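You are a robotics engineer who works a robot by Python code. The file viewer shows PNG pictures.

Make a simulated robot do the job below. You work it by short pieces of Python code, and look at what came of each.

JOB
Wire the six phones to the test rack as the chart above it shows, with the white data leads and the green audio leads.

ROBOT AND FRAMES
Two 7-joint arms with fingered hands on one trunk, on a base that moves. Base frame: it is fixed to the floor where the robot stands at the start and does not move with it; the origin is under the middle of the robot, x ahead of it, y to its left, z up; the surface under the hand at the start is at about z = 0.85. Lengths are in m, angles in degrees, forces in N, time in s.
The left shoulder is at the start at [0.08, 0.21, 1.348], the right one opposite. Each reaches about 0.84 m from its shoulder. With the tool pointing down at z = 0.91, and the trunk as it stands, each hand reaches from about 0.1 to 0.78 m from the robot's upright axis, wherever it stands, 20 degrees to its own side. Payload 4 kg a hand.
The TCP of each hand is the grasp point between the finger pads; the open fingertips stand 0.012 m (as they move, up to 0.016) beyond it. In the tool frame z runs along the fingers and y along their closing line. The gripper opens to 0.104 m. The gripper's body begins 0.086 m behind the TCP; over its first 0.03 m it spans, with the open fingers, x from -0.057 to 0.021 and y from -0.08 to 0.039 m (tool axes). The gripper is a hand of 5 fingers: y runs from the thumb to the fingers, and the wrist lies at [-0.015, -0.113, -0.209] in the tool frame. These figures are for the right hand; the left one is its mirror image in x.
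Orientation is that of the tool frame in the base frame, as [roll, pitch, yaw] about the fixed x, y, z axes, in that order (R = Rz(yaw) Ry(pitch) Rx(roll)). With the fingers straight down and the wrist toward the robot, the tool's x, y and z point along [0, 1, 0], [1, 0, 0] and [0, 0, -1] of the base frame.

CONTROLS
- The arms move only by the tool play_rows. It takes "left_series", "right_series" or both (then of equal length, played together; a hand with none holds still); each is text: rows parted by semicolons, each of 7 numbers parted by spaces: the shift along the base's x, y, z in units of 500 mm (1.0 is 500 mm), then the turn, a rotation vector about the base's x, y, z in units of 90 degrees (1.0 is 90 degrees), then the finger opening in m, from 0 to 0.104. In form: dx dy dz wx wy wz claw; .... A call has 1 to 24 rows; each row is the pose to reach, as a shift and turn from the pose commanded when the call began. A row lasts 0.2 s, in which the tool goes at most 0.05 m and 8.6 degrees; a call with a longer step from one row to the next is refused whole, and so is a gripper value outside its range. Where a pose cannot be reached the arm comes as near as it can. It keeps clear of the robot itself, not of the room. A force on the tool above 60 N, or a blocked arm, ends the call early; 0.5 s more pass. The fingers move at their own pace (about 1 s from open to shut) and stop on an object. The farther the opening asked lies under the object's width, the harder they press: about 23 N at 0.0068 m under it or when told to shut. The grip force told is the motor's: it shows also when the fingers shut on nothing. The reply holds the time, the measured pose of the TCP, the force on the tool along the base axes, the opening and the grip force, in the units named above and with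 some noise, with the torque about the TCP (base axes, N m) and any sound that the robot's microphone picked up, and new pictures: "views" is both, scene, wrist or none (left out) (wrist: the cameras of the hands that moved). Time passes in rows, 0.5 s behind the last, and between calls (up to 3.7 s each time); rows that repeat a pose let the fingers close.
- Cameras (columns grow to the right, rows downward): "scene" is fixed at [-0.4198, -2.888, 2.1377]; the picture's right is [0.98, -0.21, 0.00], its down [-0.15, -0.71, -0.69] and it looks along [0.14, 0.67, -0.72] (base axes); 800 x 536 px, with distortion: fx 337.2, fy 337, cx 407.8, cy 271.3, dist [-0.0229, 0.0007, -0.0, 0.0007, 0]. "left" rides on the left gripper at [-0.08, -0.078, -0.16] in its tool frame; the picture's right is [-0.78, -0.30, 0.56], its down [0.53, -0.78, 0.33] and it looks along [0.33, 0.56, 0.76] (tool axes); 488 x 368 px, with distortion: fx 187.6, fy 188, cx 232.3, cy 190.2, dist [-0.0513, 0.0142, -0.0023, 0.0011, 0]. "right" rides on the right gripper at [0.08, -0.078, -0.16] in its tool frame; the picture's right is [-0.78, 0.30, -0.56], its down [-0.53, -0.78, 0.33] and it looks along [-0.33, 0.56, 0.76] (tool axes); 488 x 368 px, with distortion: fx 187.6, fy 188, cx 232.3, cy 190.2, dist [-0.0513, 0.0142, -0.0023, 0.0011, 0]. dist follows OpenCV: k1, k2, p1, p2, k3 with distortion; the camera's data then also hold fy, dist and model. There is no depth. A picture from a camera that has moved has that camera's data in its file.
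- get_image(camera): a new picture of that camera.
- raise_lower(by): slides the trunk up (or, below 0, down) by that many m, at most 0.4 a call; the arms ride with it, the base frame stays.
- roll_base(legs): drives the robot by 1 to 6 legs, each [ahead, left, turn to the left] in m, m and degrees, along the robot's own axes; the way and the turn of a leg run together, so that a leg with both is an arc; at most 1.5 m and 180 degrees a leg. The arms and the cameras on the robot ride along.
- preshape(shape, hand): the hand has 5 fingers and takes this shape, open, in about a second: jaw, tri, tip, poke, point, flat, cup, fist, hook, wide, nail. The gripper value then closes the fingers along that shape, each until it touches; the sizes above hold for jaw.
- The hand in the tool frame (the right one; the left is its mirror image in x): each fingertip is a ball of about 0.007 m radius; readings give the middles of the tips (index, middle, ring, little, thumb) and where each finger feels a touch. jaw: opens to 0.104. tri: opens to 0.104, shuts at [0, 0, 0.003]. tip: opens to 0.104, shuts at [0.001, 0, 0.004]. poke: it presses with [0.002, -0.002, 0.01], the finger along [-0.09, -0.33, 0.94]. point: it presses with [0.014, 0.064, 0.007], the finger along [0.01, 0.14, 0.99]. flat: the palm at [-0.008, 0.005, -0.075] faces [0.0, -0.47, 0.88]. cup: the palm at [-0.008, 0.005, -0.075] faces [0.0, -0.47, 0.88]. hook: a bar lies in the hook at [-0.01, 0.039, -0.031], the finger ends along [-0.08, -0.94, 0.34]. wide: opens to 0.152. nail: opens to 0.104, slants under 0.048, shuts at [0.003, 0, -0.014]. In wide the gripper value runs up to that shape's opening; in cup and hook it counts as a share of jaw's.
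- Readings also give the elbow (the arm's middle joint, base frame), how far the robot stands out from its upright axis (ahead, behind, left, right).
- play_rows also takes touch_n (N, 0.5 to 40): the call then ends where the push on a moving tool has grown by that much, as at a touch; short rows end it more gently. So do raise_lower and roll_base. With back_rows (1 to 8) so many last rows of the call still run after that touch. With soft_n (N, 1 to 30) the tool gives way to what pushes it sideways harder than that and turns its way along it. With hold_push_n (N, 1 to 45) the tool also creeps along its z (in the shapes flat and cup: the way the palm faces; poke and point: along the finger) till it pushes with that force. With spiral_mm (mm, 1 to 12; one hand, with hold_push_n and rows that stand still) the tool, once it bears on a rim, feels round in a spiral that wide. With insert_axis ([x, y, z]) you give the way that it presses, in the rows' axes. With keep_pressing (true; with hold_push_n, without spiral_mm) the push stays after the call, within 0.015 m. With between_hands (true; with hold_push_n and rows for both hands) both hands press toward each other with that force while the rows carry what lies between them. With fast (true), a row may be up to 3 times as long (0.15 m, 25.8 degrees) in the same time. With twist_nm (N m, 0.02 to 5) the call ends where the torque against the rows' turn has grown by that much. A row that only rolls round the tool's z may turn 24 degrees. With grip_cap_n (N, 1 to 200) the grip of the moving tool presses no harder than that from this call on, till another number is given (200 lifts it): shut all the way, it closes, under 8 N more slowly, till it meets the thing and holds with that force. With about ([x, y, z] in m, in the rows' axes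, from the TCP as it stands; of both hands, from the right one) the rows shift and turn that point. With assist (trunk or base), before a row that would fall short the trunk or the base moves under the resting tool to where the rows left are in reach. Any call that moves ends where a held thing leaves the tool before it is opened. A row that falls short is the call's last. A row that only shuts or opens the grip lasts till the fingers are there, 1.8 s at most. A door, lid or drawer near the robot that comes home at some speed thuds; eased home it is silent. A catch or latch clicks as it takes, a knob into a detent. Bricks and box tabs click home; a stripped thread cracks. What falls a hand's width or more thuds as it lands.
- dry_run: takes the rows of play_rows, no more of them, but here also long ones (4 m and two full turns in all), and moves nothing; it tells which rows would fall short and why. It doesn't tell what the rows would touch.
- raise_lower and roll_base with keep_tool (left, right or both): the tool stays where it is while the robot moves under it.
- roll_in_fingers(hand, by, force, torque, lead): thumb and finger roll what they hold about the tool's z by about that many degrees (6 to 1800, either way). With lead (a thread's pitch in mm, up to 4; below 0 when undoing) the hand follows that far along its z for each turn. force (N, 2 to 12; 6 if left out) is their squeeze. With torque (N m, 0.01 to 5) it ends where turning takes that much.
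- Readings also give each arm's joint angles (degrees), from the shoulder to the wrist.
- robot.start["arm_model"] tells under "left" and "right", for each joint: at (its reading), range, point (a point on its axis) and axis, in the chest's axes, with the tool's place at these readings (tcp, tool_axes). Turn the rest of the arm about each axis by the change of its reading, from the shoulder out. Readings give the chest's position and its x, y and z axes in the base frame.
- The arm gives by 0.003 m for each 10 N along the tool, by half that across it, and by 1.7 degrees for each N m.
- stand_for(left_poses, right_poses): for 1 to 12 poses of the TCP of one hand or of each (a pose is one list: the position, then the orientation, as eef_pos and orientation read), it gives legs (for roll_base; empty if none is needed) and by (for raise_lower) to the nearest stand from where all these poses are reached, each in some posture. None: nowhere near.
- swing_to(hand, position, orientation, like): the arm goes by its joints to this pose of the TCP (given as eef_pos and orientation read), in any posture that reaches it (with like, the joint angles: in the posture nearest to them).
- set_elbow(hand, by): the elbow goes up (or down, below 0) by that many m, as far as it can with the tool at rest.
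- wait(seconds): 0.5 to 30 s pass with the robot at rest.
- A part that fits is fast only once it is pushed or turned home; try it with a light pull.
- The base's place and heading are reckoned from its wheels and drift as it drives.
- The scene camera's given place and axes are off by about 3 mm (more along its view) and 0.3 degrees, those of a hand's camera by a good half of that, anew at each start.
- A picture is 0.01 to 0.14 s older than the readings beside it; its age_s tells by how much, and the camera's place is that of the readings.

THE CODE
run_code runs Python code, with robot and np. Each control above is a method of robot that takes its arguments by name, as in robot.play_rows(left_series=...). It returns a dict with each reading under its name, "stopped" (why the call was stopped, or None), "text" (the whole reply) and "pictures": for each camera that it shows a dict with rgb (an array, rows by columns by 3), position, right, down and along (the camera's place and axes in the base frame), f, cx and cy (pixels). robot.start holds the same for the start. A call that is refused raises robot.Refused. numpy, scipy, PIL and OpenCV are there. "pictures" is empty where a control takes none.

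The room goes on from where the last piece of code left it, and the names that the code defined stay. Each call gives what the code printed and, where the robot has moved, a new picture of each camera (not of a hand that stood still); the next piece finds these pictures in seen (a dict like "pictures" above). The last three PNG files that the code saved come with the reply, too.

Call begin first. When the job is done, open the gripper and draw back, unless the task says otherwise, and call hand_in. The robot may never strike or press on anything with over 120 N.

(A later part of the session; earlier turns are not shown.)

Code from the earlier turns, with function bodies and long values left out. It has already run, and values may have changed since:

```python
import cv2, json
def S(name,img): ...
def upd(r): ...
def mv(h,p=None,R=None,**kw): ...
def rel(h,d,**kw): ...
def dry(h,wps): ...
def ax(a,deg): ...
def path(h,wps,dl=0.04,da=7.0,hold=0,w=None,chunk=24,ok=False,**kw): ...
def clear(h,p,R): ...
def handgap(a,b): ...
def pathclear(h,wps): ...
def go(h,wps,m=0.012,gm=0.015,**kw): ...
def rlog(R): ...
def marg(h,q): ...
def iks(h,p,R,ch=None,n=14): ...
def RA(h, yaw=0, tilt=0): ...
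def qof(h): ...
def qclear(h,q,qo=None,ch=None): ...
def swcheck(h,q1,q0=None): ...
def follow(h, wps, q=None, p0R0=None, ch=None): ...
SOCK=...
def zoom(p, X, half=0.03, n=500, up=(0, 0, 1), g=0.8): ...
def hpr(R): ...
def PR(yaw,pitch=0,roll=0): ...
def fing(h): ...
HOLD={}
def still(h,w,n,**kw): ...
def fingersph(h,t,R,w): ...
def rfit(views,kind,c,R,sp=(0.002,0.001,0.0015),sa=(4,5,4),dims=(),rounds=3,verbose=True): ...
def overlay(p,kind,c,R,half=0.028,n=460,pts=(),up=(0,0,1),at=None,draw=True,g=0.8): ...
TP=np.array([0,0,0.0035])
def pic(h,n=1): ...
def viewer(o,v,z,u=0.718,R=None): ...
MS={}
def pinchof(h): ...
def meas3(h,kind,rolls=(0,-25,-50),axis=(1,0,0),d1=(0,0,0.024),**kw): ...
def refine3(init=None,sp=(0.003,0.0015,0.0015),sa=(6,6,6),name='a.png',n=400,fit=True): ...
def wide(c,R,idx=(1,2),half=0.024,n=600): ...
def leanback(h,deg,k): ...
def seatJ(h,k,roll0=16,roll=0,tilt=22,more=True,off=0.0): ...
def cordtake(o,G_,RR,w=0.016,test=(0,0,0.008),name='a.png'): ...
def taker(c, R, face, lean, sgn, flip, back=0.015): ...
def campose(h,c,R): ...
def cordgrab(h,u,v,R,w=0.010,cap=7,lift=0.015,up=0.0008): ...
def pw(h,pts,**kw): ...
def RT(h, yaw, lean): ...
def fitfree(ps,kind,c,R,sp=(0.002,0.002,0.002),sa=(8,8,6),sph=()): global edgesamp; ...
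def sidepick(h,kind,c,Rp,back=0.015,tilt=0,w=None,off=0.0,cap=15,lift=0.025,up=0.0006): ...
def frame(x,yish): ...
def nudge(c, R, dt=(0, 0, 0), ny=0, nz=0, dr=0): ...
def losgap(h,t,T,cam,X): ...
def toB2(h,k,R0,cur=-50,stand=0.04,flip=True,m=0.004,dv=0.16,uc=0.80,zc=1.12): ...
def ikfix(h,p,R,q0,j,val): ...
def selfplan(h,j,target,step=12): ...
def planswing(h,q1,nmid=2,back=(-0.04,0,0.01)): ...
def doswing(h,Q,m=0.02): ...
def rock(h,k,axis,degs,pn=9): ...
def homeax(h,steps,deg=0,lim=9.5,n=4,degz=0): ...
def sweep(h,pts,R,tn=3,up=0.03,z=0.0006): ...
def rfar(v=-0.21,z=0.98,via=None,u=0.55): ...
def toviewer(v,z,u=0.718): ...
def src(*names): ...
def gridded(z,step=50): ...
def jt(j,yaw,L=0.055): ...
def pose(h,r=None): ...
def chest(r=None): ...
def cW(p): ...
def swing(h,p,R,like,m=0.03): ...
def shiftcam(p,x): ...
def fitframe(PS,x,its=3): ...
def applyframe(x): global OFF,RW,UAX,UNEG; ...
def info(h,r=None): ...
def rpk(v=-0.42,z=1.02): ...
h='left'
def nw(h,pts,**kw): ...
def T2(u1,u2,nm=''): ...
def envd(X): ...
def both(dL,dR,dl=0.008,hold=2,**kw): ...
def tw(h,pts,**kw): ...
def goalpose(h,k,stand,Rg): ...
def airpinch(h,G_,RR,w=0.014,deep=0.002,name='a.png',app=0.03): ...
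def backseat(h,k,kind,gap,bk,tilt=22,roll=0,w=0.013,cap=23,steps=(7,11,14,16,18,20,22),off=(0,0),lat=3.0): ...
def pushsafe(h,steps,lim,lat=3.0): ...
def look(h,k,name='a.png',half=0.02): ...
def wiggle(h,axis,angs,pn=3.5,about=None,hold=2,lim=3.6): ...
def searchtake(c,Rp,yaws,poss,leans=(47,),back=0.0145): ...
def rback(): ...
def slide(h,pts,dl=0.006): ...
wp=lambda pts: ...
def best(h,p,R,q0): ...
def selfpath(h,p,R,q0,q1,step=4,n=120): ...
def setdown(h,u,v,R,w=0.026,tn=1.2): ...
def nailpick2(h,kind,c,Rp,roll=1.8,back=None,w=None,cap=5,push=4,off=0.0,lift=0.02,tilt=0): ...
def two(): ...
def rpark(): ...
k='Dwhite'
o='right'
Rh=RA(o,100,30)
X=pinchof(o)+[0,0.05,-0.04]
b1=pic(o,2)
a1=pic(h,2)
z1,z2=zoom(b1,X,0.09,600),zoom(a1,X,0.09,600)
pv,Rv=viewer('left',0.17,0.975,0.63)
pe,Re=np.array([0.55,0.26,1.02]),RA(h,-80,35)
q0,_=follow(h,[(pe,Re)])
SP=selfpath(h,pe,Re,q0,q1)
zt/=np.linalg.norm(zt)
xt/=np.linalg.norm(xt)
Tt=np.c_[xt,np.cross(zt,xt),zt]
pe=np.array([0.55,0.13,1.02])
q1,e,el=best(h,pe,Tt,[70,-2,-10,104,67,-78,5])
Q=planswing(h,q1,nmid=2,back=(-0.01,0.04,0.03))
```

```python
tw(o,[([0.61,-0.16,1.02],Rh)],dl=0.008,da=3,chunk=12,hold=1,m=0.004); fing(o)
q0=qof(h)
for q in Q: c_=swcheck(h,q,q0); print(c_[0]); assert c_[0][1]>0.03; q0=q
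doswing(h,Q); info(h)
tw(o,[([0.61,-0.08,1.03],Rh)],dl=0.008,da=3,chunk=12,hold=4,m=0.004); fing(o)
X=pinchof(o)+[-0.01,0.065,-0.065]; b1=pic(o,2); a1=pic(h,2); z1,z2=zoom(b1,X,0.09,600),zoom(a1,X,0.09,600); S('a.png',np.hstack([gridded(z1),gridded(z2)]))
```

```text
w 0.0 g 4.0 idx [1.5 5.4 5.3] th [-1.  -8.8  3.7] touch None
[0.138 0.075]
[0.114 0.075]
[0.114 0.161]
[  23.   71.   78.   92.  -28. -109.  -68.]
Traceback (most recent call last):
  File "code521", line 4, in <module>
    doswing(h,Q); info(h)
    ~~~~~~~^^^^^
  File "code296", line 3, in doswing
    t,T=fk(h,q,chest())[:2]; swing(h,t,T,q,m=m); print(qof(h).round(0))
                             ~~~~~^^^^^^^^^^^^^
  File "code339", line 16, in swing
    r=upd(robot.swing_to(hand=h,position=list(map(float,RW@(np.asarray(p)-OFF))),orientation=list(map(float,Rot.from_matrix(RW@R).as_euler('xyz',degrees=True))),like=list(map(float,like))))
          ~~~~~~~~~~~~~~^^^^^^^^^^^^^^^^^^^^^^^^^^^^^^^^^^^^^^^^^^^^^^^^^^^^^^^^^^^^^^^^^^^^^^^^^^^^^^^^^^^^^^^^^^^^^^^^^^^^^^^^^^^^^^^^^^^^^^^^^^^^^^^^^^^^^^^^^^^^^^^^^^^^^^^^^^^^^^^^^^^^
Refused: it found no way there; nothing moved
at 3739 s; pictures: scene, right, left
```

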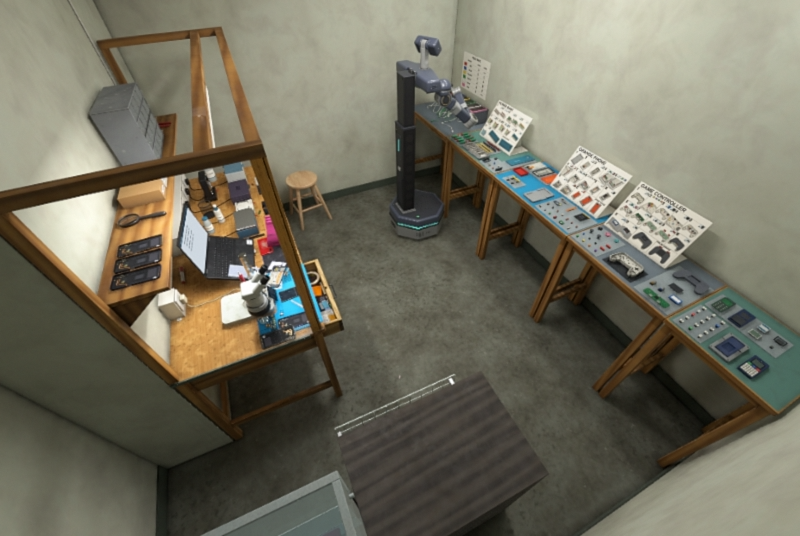

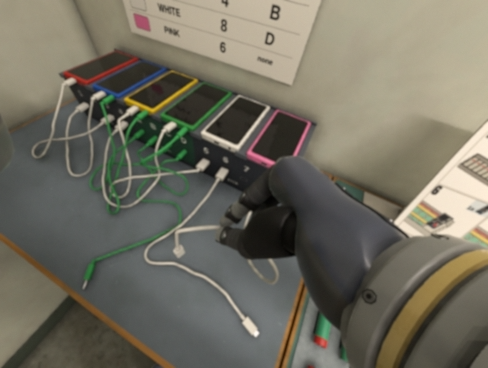

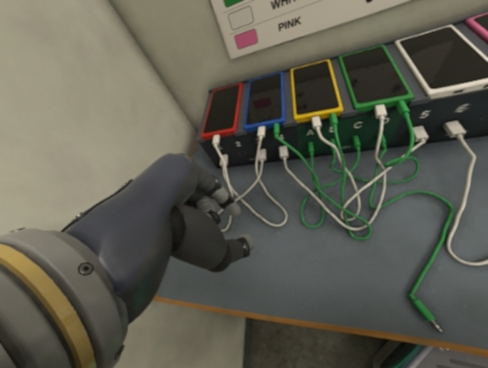

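```python
def tryswing(h,cands,m=0.03,g=0.03):
    for q in cands:
        q=np.array(q,float); c_=swcheck(h,q); print(q.round(0),c_)
        if c_[0][0]<m or c_[0][1]<g: continue
        try: doswing(h,[q],m=m); return True
        except robot.Refused as ex: print('refused',ex)
    return False
if tryswing(h,[[45,35,45,92,35,-95,-20],[40,45,50,90,10,-90,-35],q1]):
    if np.abs(qof(h)-q1).max()>15: tryswing(h,[q1])
info(h)
```

```text
[ 45.  35.  45.  92.  35. -95. -20.] (array([0.118, 0.072]), array([0.54, 0.23, 1.04]), array([0.55, 0.29, 1.05]))
[ 44.  35.  46.  93.  35. -96. -20.]
[ 73.  16.   4.  93.  71. -96.   5.] (array([0.117, 0.164]), array([0.54, 0.13, 1.02]), array([0.55, 0.26, 1.04]))
[ 71.  15.   7.  94.  70. -97.   5.]
left p [0.5491 0.1275 1.0208] x [-0.26  0.28 -0.92] z [ 0.57 -0.73 -0.38] F [-0.4  0.7 -0.2] w 0.0218 g 0.1 
   q [71.1, 15.2, 7.2, 93.6, 70.4, -96.6, 5.0] elb [ 0.279 -0.06   0.98 ] stop None
at 3742 s; pictures: scene, left
```

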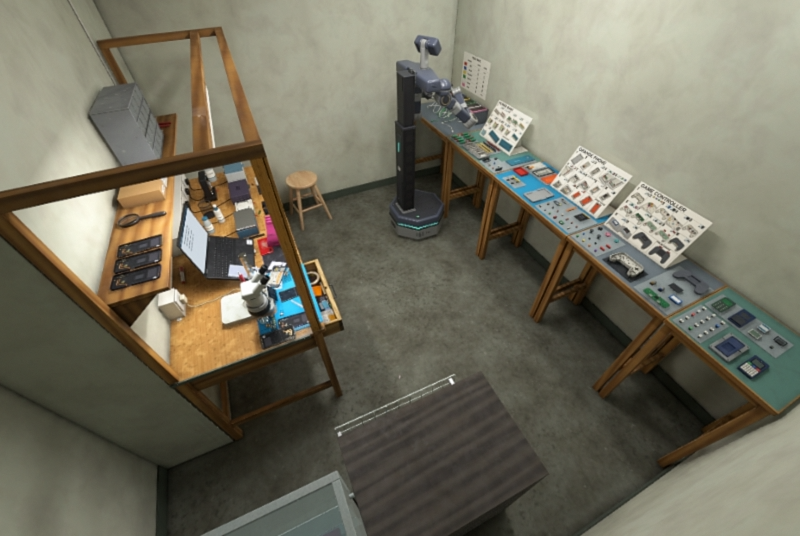

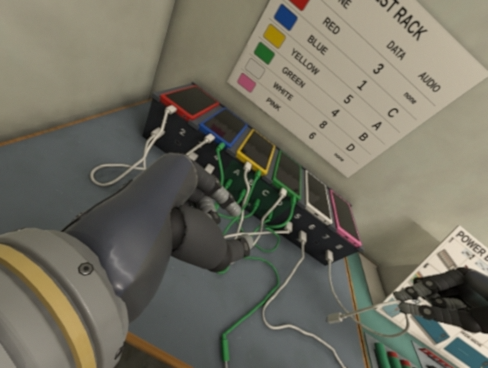

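```python
tw(o,[([0.62,-0.06,1.04],Rh)],dl=0.008,da=3,chunk=12,hold=4,m=0.004); fing(o); print(qclear(h,qof(h)))
tw(h,[([0.555,0.10,0.985],Tt)],dl=0.02,hold=3)
X=pinchof(o)+[-0.01,0.065,-0.06]; b1=pic(o,3); a1=pic(h,3); z1,z2=zoom(b1,X,0.07,600),zoom(a1,X,0.07,600); S('a.png',np.hstack([gridded(z1),gridded(z2)]))
```

```text
w 0.0 g 4.5 idx [1.5 5.4 5.3] th [-1.  -8.8  3.7] touch None
(np.float64(0.1386277919785267), np.float64(0.16660911235291953))
at 3748 s; pictures: scene, right, left, a.png
```

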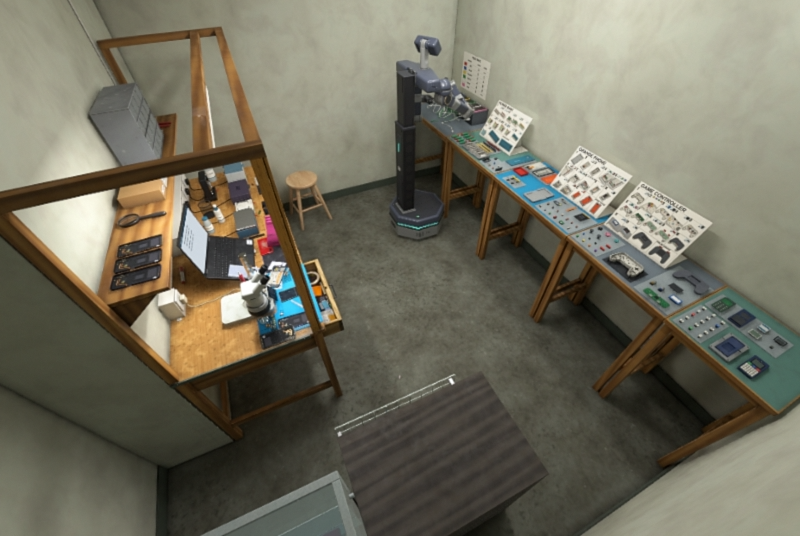

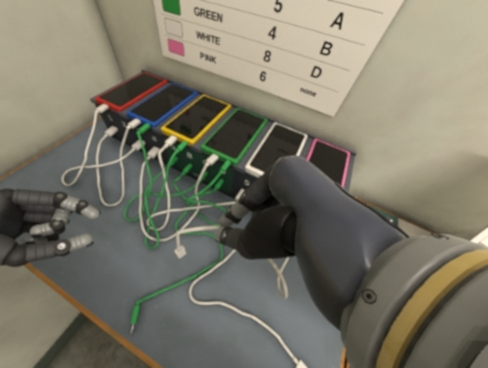

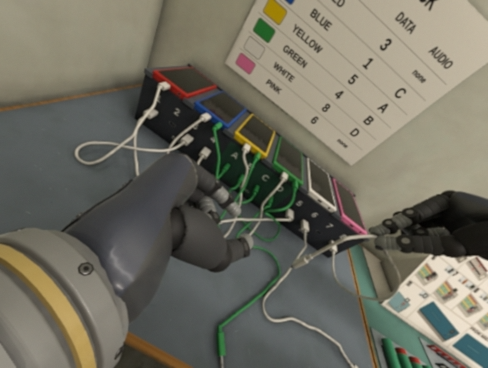

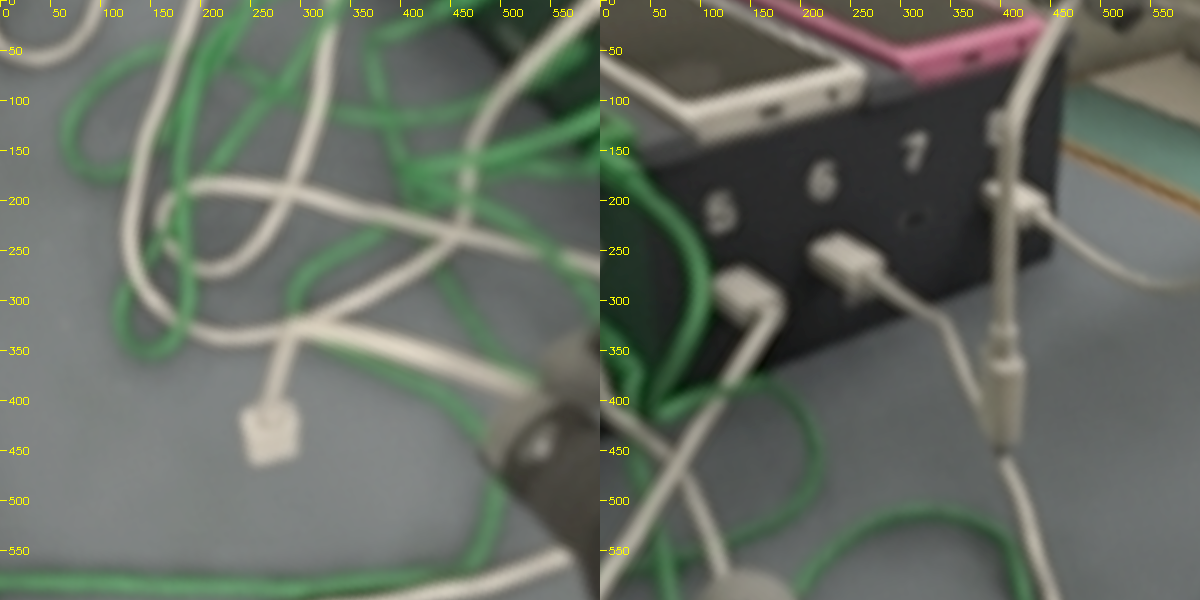

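```python
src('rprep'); J0=T2((272,410),(403,337),'joint'); T2((295,326),(408,115),'kink')
tw(h,[([0.53,0.045,0.99],ax([0,0,1],25)@Tt)],dl=0.02,hold=3); a2=pic(h,3); info(h)
X=J0+[0,0,-0.018]; b1=pic(o,3); z1,z2,z3=zoom(b1,X,0.025,500,up=(1,0,0)),zoom(a1,X,0.025,500),zoom(a2,X,0.025,500); S('a.png',np.hstack([gridded(z1),gridded(z2),gridded(z3)]))
```

```text
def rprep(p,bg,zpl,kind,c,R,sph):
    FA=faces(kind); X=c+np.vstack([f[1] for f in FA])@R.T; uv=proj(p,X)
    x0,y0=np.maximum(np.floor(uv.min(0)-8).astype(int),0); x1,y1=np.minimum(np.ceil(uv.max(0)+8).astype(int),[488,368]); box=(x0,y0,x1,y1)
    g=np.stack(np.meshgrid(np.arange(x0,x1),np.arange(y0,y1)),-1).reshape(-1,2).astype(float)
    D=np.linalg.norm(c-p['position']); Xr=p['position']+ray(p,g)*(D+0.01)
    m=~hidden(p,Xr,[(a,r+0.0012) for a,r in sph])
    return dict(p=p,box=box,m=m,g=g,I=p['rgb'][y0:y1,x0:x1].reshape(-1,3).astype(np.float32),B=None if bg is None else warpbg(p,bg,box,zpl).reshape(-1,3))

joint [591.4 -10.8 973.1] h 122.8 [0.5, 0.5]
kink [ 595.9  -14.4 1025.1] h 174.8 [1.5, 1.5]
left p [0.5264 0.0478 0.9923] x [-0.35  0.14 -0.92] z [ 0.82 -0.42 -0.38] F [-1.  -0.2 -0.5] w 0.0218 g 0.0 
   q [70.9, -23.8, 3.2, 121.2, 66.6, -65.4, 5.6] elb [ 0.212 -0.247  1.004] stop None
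at 3750 s; pictures: scene, left, a.png
```

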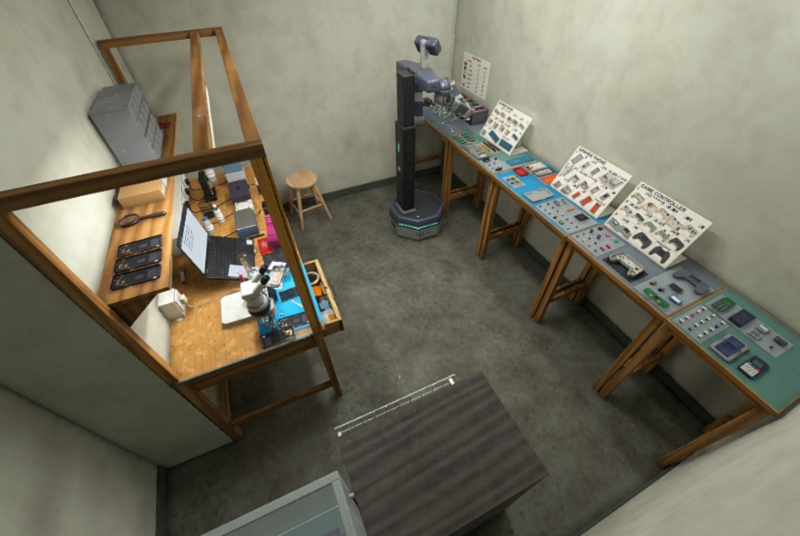

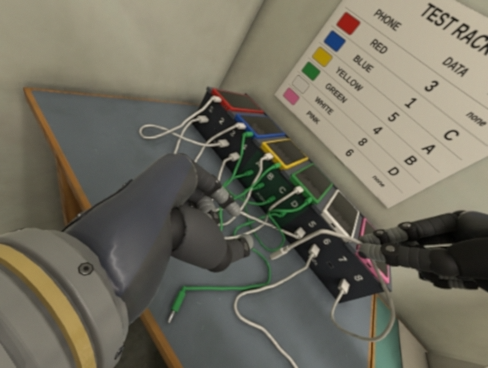

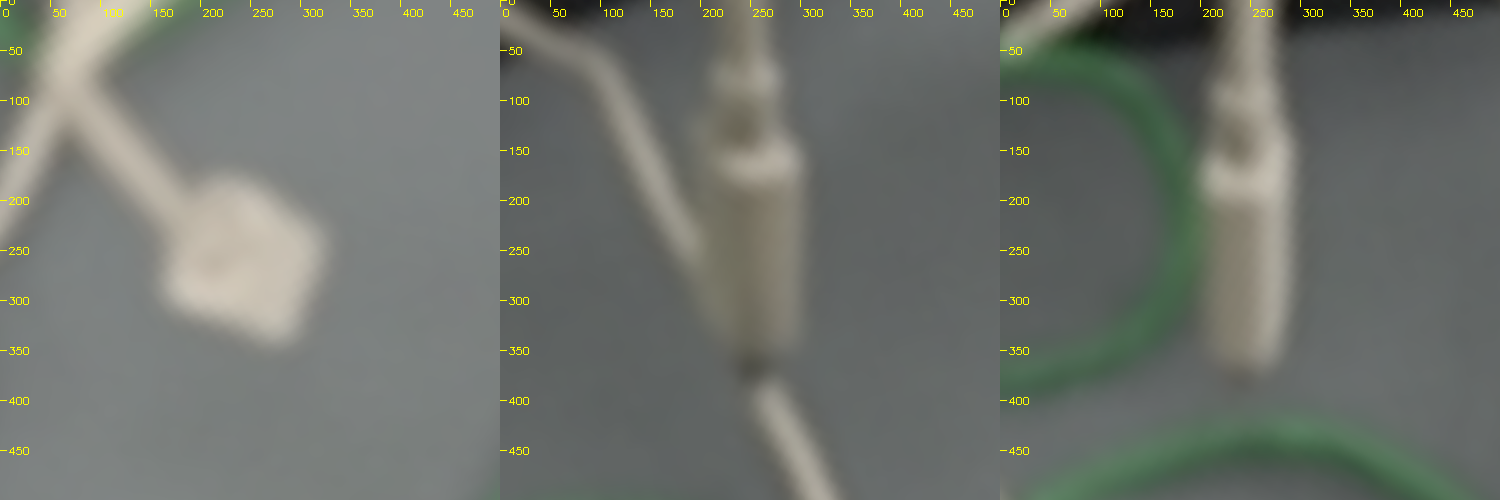

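```python
yv=np.array([0.95,-0.32,0]); yv/=np.linalg.norm(yv); xv=np.array([0,0,-1.]); Rp=np.c_[xv,yv,np.cross(xv,yv)]; c=J0+[0,0,-0.031]
c,Rp=rfit([(a1,None,None,[]),(a2,None,None,[]),(b1,None,None,[])],'C',c,Rp,sp=(0.002,0.002,0.002),sa=(8,2,2)); print(c,Rp.round(2))
S('a.png',np.hstack([overlay(x,'C',c,Rp,0.025,450,at=c+[0,0,0.012]) for x in (b1,a1,a2)]))
for r_ in searchtake(c,Rp,[0,-15,15],[tuple(pinchof(o).round(4)),(0.64,-0.03,1.06)])[:10]: print(r_)
```

```text
C tip [589.9 -10.3 938.4] hpr [150.6 -89.  -96.8] sd [0.21 0.18 0.12 1.14 0.43 0.64] noise [4.8, 4.8, 3.0] {}
[ 0.59   -0.0103  0.9447] [[-0.01  0.92 -0.39]
 [ 0.01 -0.39 -0.92]
 [-1.   -0.02 -0.  ]]
(np.float64(27.641952205967584), -15, (0.64, -0.03, 1.06), 47, 1, np.float64(0.035), array([0.121, 0.035]), array([ -5.,  -3.,  44., 119.,  25., -68.,  31.]))
(np.float64(24.470345935524946), -15, (np.float64(0.6206), np.float64(-0.0593), np.float64(1.0399)), 47, 1, np.float64(0.035), array([0.1  , 0.035]), array([-10., -16.,  39., 123.,  23., -58.,  41.]))
(np.float64(21.087089083068264), 0, (0.64, -0.03, 1.06), 47, 1, np.float64(0.035), array([0.121, 0.035]), array([-15., -13.,  38., 126.,   2., -62.,  64.]))
(np.float64(19.204177999860164), 0, (np.float64(0.6206), np.float64(-0.0593), np.float64(1.0399)), 47, 1, np.float64(0.035), array([0.1  , 0.035]), array([-16., -23.,  28., 128.,  -7., -56.,  78.]))
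(np.float64(19.06412367426941), 15, (0.64, -0.03, 1.06), 47, 1, np.float64(0.035), array([0.121, 0.035]), array([-21., -15.,  27., 128., -25., -71.,  93.]))
(np.float64(18.51267758523491), 15, (np.float64(0.6206), np.float64(-0.0593), np.float64(1.0399)), 47, 1, np.float64(0.035), array([0.1  , 0.035]), array([-20., -22.,  16., 128., -33., -70., 105.]))
at 3750 s; pictures: a.png
```

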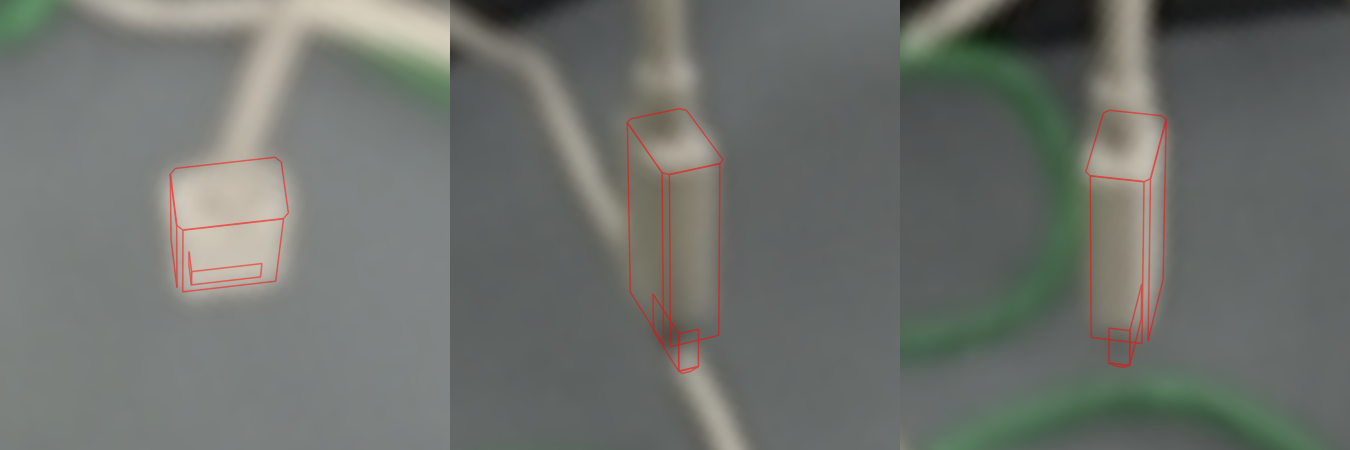

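```python
Pr=pinchof(o); TR=pose(o)[1]; Rz=ax([0,0,1],-20); pos=np.array([0.645,-0.04,1.06])
tw(h,[([0.52,0.07,1.0],ax([0,0,1],15)@Tt)],dl=0.02)
tw(o,[(pos,Rz@TR)],dl=0.005,da=2,chunk=12,hold=4,m=0.004); fing(o); info(o)
c=pinchof(o)+Rz@(c-Pr); Rp=Rz@Rp
t,T=taker(c,Rp,'flat',47,1,True,back=0.0145); dh=T[:,2]*[1,1,0]; dh/=np.linalg.norm(dh); print(c,T.round(2),dh)
wps=[(t-dh*0.055,T)]; print(follow(h,wps),pathclear(h,wps),dry(h,wps)[:40])
go(h,wps,dl=0.015,chunk=8,hold=3,w=0.022); info(h); print(qclear(h,qof(h)))
a1=pic(h,3); b1=pic(o,3); c,Rp=rfit([(a1,None,None,fingersph(h,*pose(h),0)),(b1,None,None,[])],'C',c,Rp,sp=(0.002,0.002,0.002),sa=(6,2,2))
S('a.png',np.hstack([overlay(x,'C',c,Rp,0.03,500,at=c+[0,0,0.012]) for x in (b1,a1)]))
```

```text
w 0.0 g 3.9 idx [1.5 5.4 5.3] th [-1.  -8.8  3.7] touch None
right p [ 0.6451 -0.0425  1.0637] x [0.15 0.86 0.5 ] z [ 0.09  0.49 -0.87] F [ 1.4 -0.6 -0.1] w 0.0 g 3.9 
   q [-27.7, 67.6, -61.8, 68.7, 17.3, -82.1, 103.0] elb [ 0.504 -0.425  1.147] stop None
[0.6333 0.0157 0.9654] [[-0.55  0.68  0.49]
 [ 0.5   0.74 -0.45]
 [-0.67  0.   -0.74]] [ 0.7367 -0.6762 -0.    ]
(array([ 56.687 ,   0.3995,  -3.9134, 117.3356,  36.7995, -77.5355,  15.0735]), np.float64(29.597773340759147)) ((np.float64(0.12), np.int64(5), 'table'), np.float64(0.066)) every row is in reach
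left fingertips at
left p [0.5909 0.0539 0.9849] x [-0.54  0.51 -0.67] z [ 0.5  -0.45 -0.74] F [-0.1 -0.3  0.4] w 0.0218 g 0.1 
   q [56.1, 0.0, -3.0, 118.0, 37.2, -77.8, 14.9] elb [ 0.245 -0.131  0.97 ] stop None
(np.float64(0.12324423412115182), np.float64(0.06544472083839126))
C tip [632.9  17.8 960.1] hpr [ 113.9  -85.1 -126.5] sd [0.52 0.33 0.29 2.03 0.85 1.07] noise [4.1, 6.6] {}
at 3756 s; pictures: scene, right, left, a.png
```

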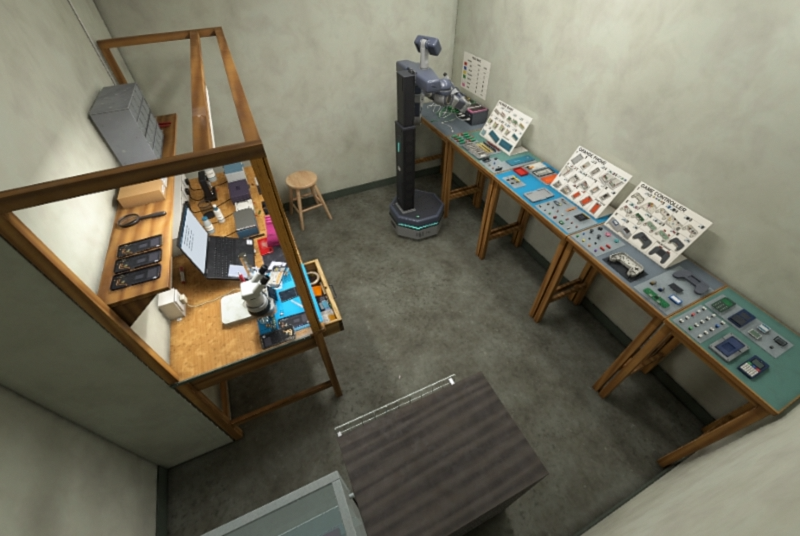

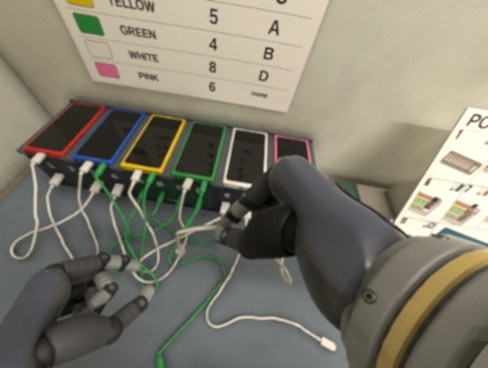

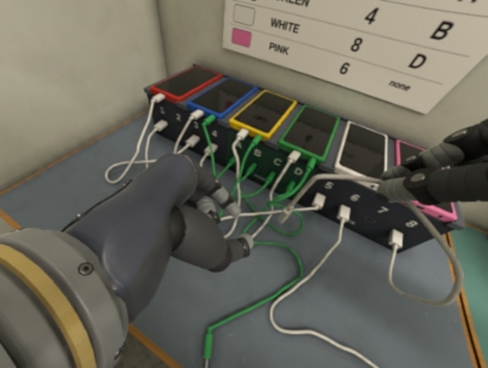

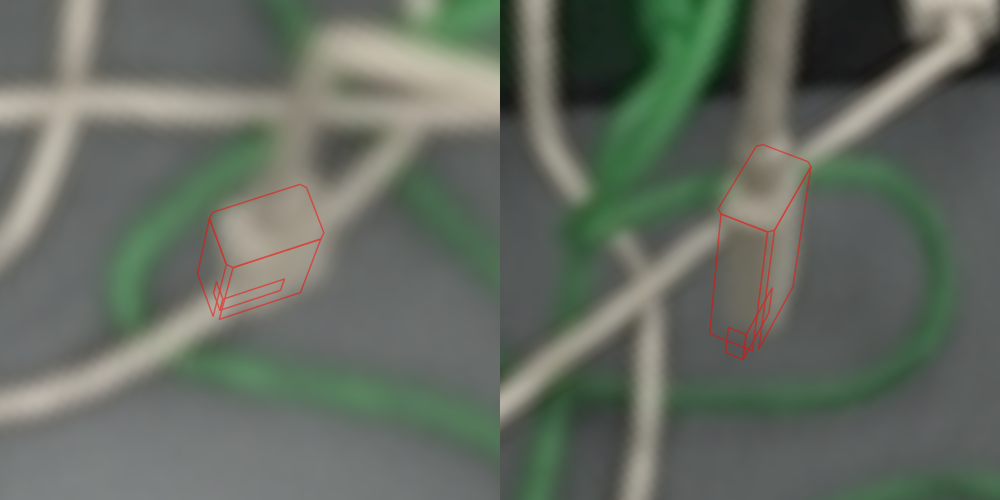

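```python
pm=c-Rp[:,0]*0.0145; print(pm-(t+T@TP)); t=pm-T@TP
r=mv(h,t-dh*0.02,T,dl=0.008,hold=1); e=(t-dh*0.02-pose(h)[0]); print(e*1000)
r=mv(h,t,T,dl=0.003,hold=3); print((pose(h)[0]-t)*1000); a0=pic(h,2); b0=pic(o,2)
S('b.png',np.hstack([zoom(x,pm,0.035,500)['rgb'] for x in (b0,a0)]))
e=t-pose(h)[0]
if np.abs(e).max()>0.001: rel(h,e,dl=0.002,hold=2)
still(h,0.0,3,grip_cap_n=4); fing(h); still(h,0.0,2,grip_cap_n=9); still(h,0.0,2,grip_cap_n=15); fing(h)
S('a.png',np.hstack([zoom(pic(x,2),pm,0.035,500)['rgb'] for x in (o,h)]))
```

```text
[0.0001 0.0007 0.0009]
[-0.1012 -0.067   2.3011]
[ 0.4889  1.2097 -0.9011]
  w 0.0001 g 4.2 idx [-1.4  6.1  5.7] th [  0.4 -11.9   3.2] touch [[-0.0009, 0.0013, 0.0034], None, None, None, [0.0001, -0.0063, 0.0038]]
  w 0.0 g 15.1 idx [-2.   3.7  3.8] th [  0.9 -11.2   2.9] touch [[-0.0008, 0.0003, 0.0041], None, None, None, [-0.0004, -0.0072, 0.003]]
at 3763 s; pictures: scene, left, b.png, a.png
```

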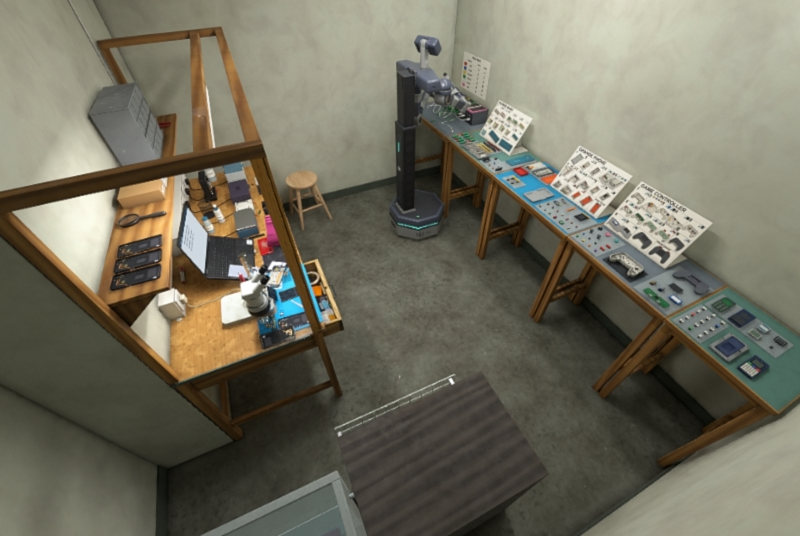

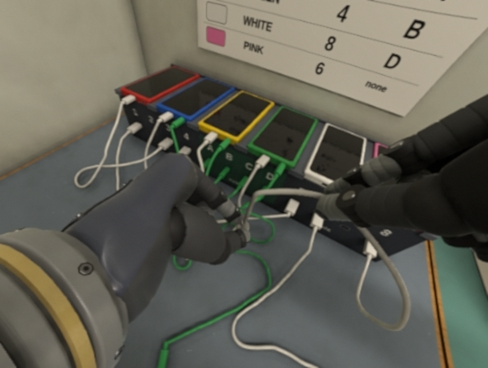

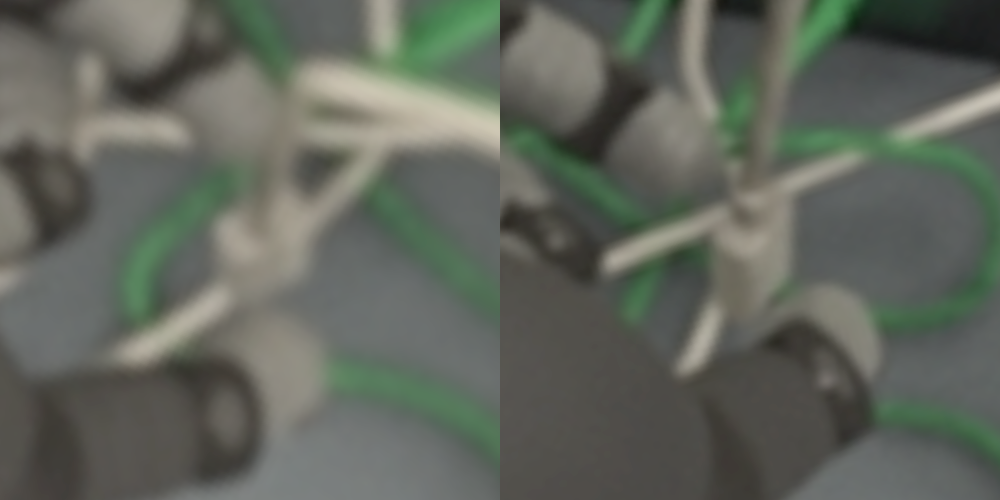

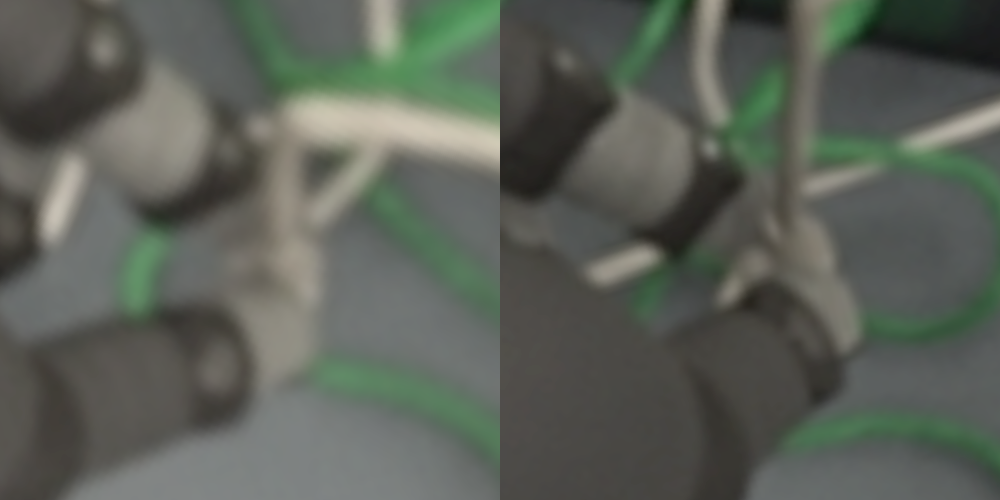

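```python
Rl=np.c_[[0.68,0,0.733],[0.733,0,-0.68],[0,1,0.]]; Rl=Rl/np.linalg.norm(Rl,axis=0); HOLD[h]=('C',TP+Rl[:,0]*0.014+[0,-0.002,0],Rl)
still(o,0.016,3); tR,TR=pose(o); path(o,[(tR-TR[:,2]*0.03+[0,0,0.01],None)],dl=0.008); fing(h)
go(o,[(pose(o)[0]+[-0.02,-0.10,0.02],TR),([0.56,-0.42,1.06],RA(o,100,40))],chunk=8,gm=0.01); still(o,0.0,3); info(o)
R0=RA(h,180,-47); P0=pinchof(h); t0,T0=pose(h); rv=rlog(R0@T0.T); Pm=np.array([0.675,-0.045,0.99])
pts=[(P0+(Pm-P0)*s,cv2.Rodrigues(rv*s)[0]@T0) for s in np.linspace(0,1,7)[1:]]; wps=[(p_-R_@TP,R_) for p_,R_ in pts]
print(np.degrees(np.linalg.norm(rv)),follow(h,wps),pathclear(h,wps),dry(h,wps)[:40])
q,mm=follow(h,wps); Rl2=Rl@ax([1,0,0],180); Tg=PR(0.1)@Rl2.T; tg=SOCK[k]-[0.04,0,0]-Tg@(HOLD[h][1]+Rl2[:,0]*0.0063); Pg=tg+Tg@TP
print(follow(h,[(Pm+(Pg-Pm)*[0,x/80,x/80]-ax([1,0,0],x)@R0@TP,ax([1,0,0],x)@R0) for x in (20,40,60)]+[(tg,Tg),(tg+[0.047,0,0],Tg)],q=q,p0R0=wps[-1]))
```

```text
w 0.0 g 14.8 idx [-3.2  5.7  4. ] th [ -0.7 -11.5   2.4] touch [[-0.0023, 0.0011, 0.0042], None, None, None, [-0.0012, -0.0058, 0.003]]
right p [ 0.5611 -0.4203  1.0578] x [-0.13  0.75  0.65] z [-0.11  0.64 -0.76] F [-1.4  0.2 -0.4] w 0.0 g 9.3 
   q [74.8, 28.4, -73.0, 127.0, 59.7, -81.8, 32.0] elb [ 0.271 -0.672  1.004] stop None
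149.86802306175733 (array([  49.3455,   19.8116,  -17.8948,  100.4255,   61.0013,  -93.9593, -118.1138]), np.float64(21.040688307887493)) ((np.float64(0.085), np.int64(0), 'rack'), np.float64(0.325)) every row is in reach
left fingertips at
(array([  22.1413,   26.2491,  -51.3333,   85.0311,  -29.7143,  -84.3074, -108.8459]), np.float64(21.885055975236227))
at 3772 s; pictures: scene, right
```

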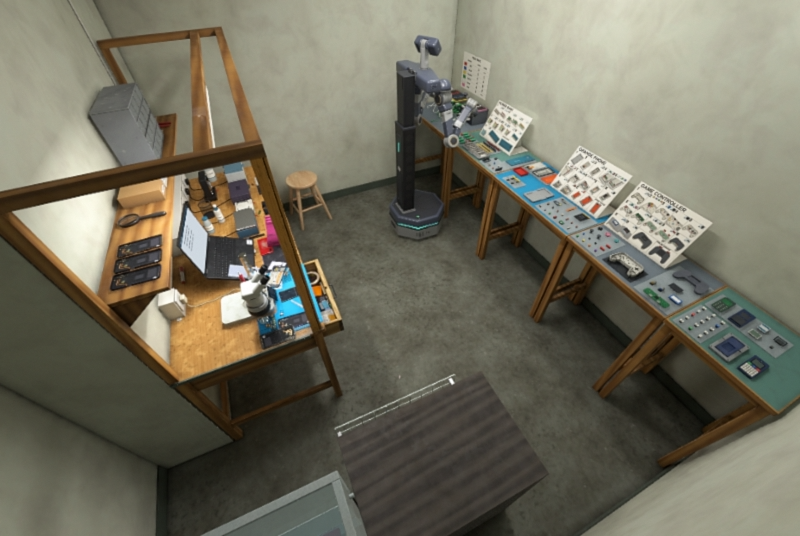

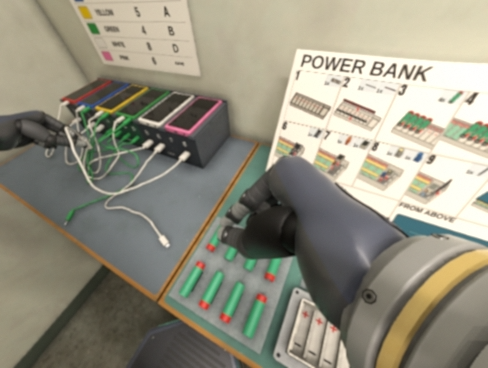

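```python
pts[0]=(pts[0][0]+[0,0,0.008],pts[0][1]); pts[1]=(pts[1][0]+[0,0,0.01],pts[1][1]); pts[2]=(pts[2][0]+[0,0,0.008],pts[2][1])
tw(h,pts,dl=0.015,da=6,chunk=8,hold=1); info(h); fing(h)
toviewer(-0.045-0.175,0.99,u=0.70)
c,R=meas3(h,'C'); M=MS['m']; print(hpr(R)); kind='C'; S('b.png',wide(c,R))
```

```text
left p [ 0.6733 -0.0451  0.9927] x [ 0.69 -0.01  0.73] z [ 0.73 -0.   -0.69] F [-0.7  0.1 -0.1] w 0.0 g 15.2 
   q [50.5, 20.0, -19.6, 100.9, 61.3, -93.9, -117.6] elb [ 0.307 -0.045  0.982] stop None
  w 0.0 g 15.2 idx [-3.2  5.7  4. ] th [ -2.1 -11.6   2.5] touch [[-0.0015, 0.0011, 0.0036], None, None, None, [-0.0026, -0.0058, 0.0025]]
arms [0.042 0.012]
locate right 2 0 shift [-0.16  0.1  -0.39] rot [0.07 0.01 0.03] med 0.1
C tip [695.  -42.1 988.7] hpr [  4.1  -0.7 101. ] sd [0.17 0.18 0.27 2.08 1.13 0.74] noise [13.2, 14.7, 12.7] {}
  rel. to pinch (mm) [12.2 -1.3 -0.4]
[  4.1  -0.7 101. ]
at 3795 s; pictures: scene, right, left, a.png, b.png
```

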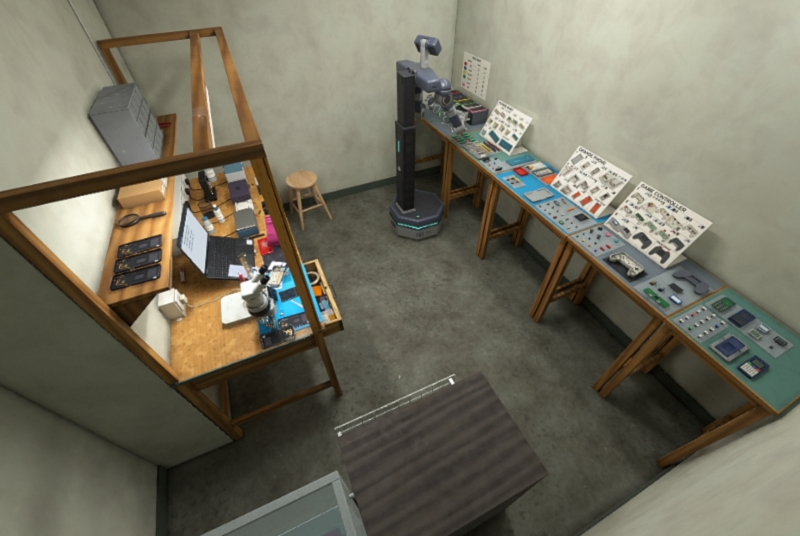

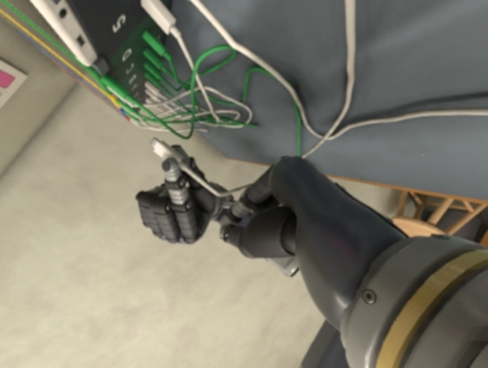

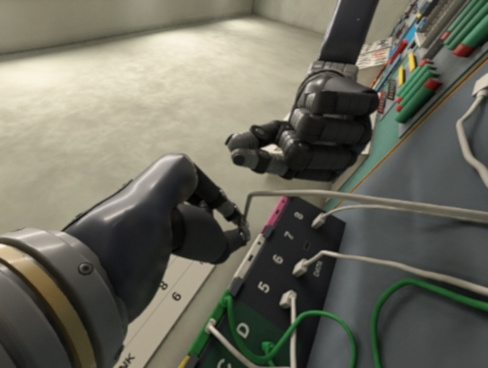

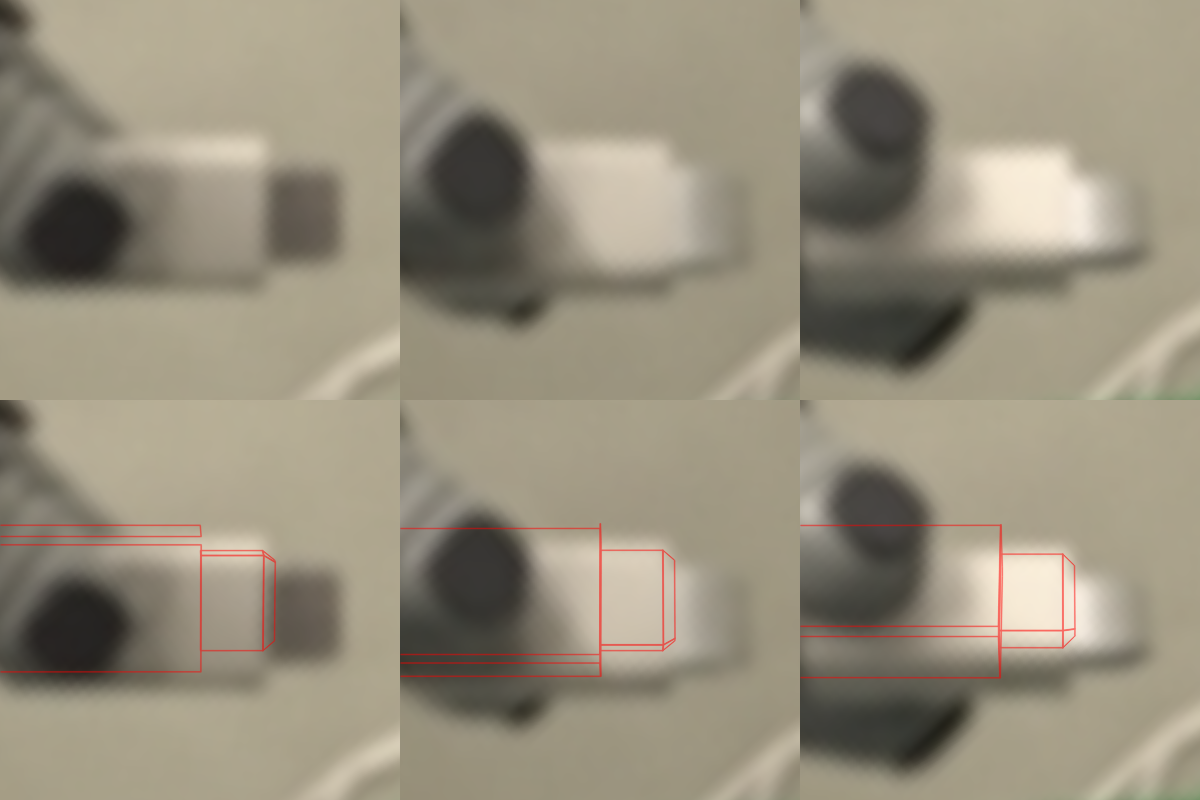

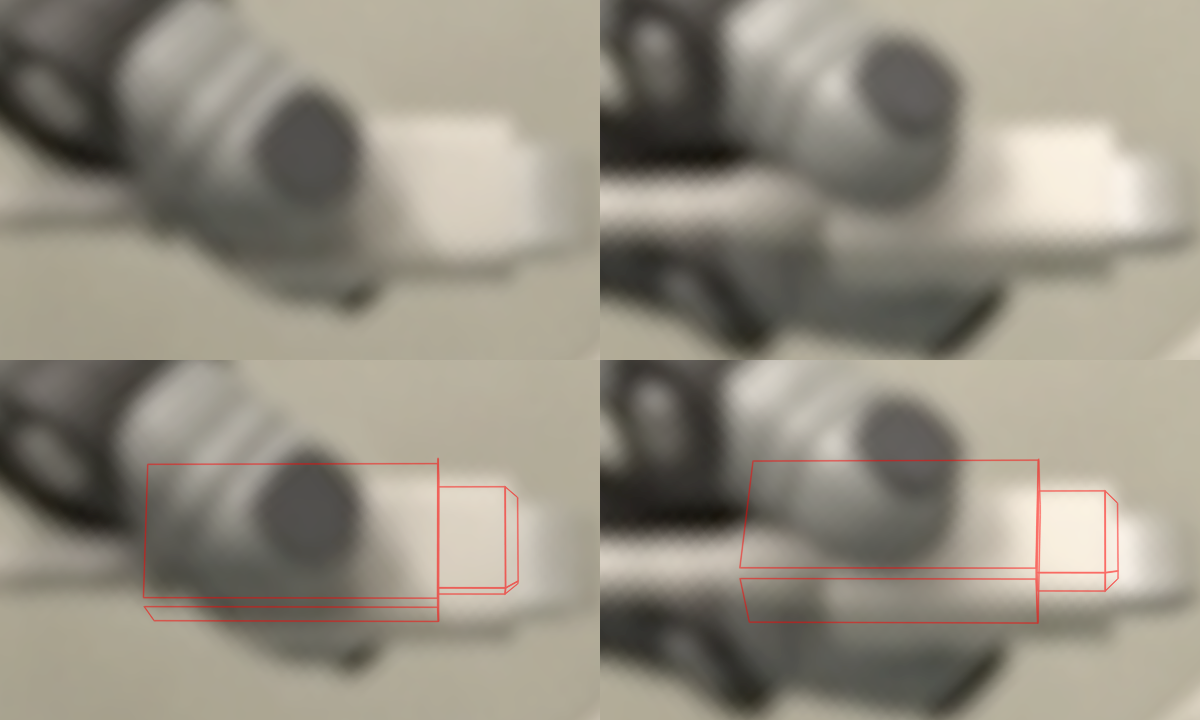

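```python
c,R=refine3(init=(c+[0.0058,0.0003,-0.0012],PR(1,0,100)),sp=(0.001,0.001,0.001),sa=(5,3,3)); print(hpr(R)); S('b.png',wide(c,R))
```

```text
C tip [700.2 -40.7 987.4] hpr [  6.2  -2.4 108.5] sd [0.08 0.06 0.15 1.22 0.66 0.37] noise [3.3, 5.7, 10.7] {}
  rel. to pinch (mm) [17.7 -1.9 -0.2]
[  6.2  -2.4 108.5]
at 3795 s; pictures: a.png, b.png
```

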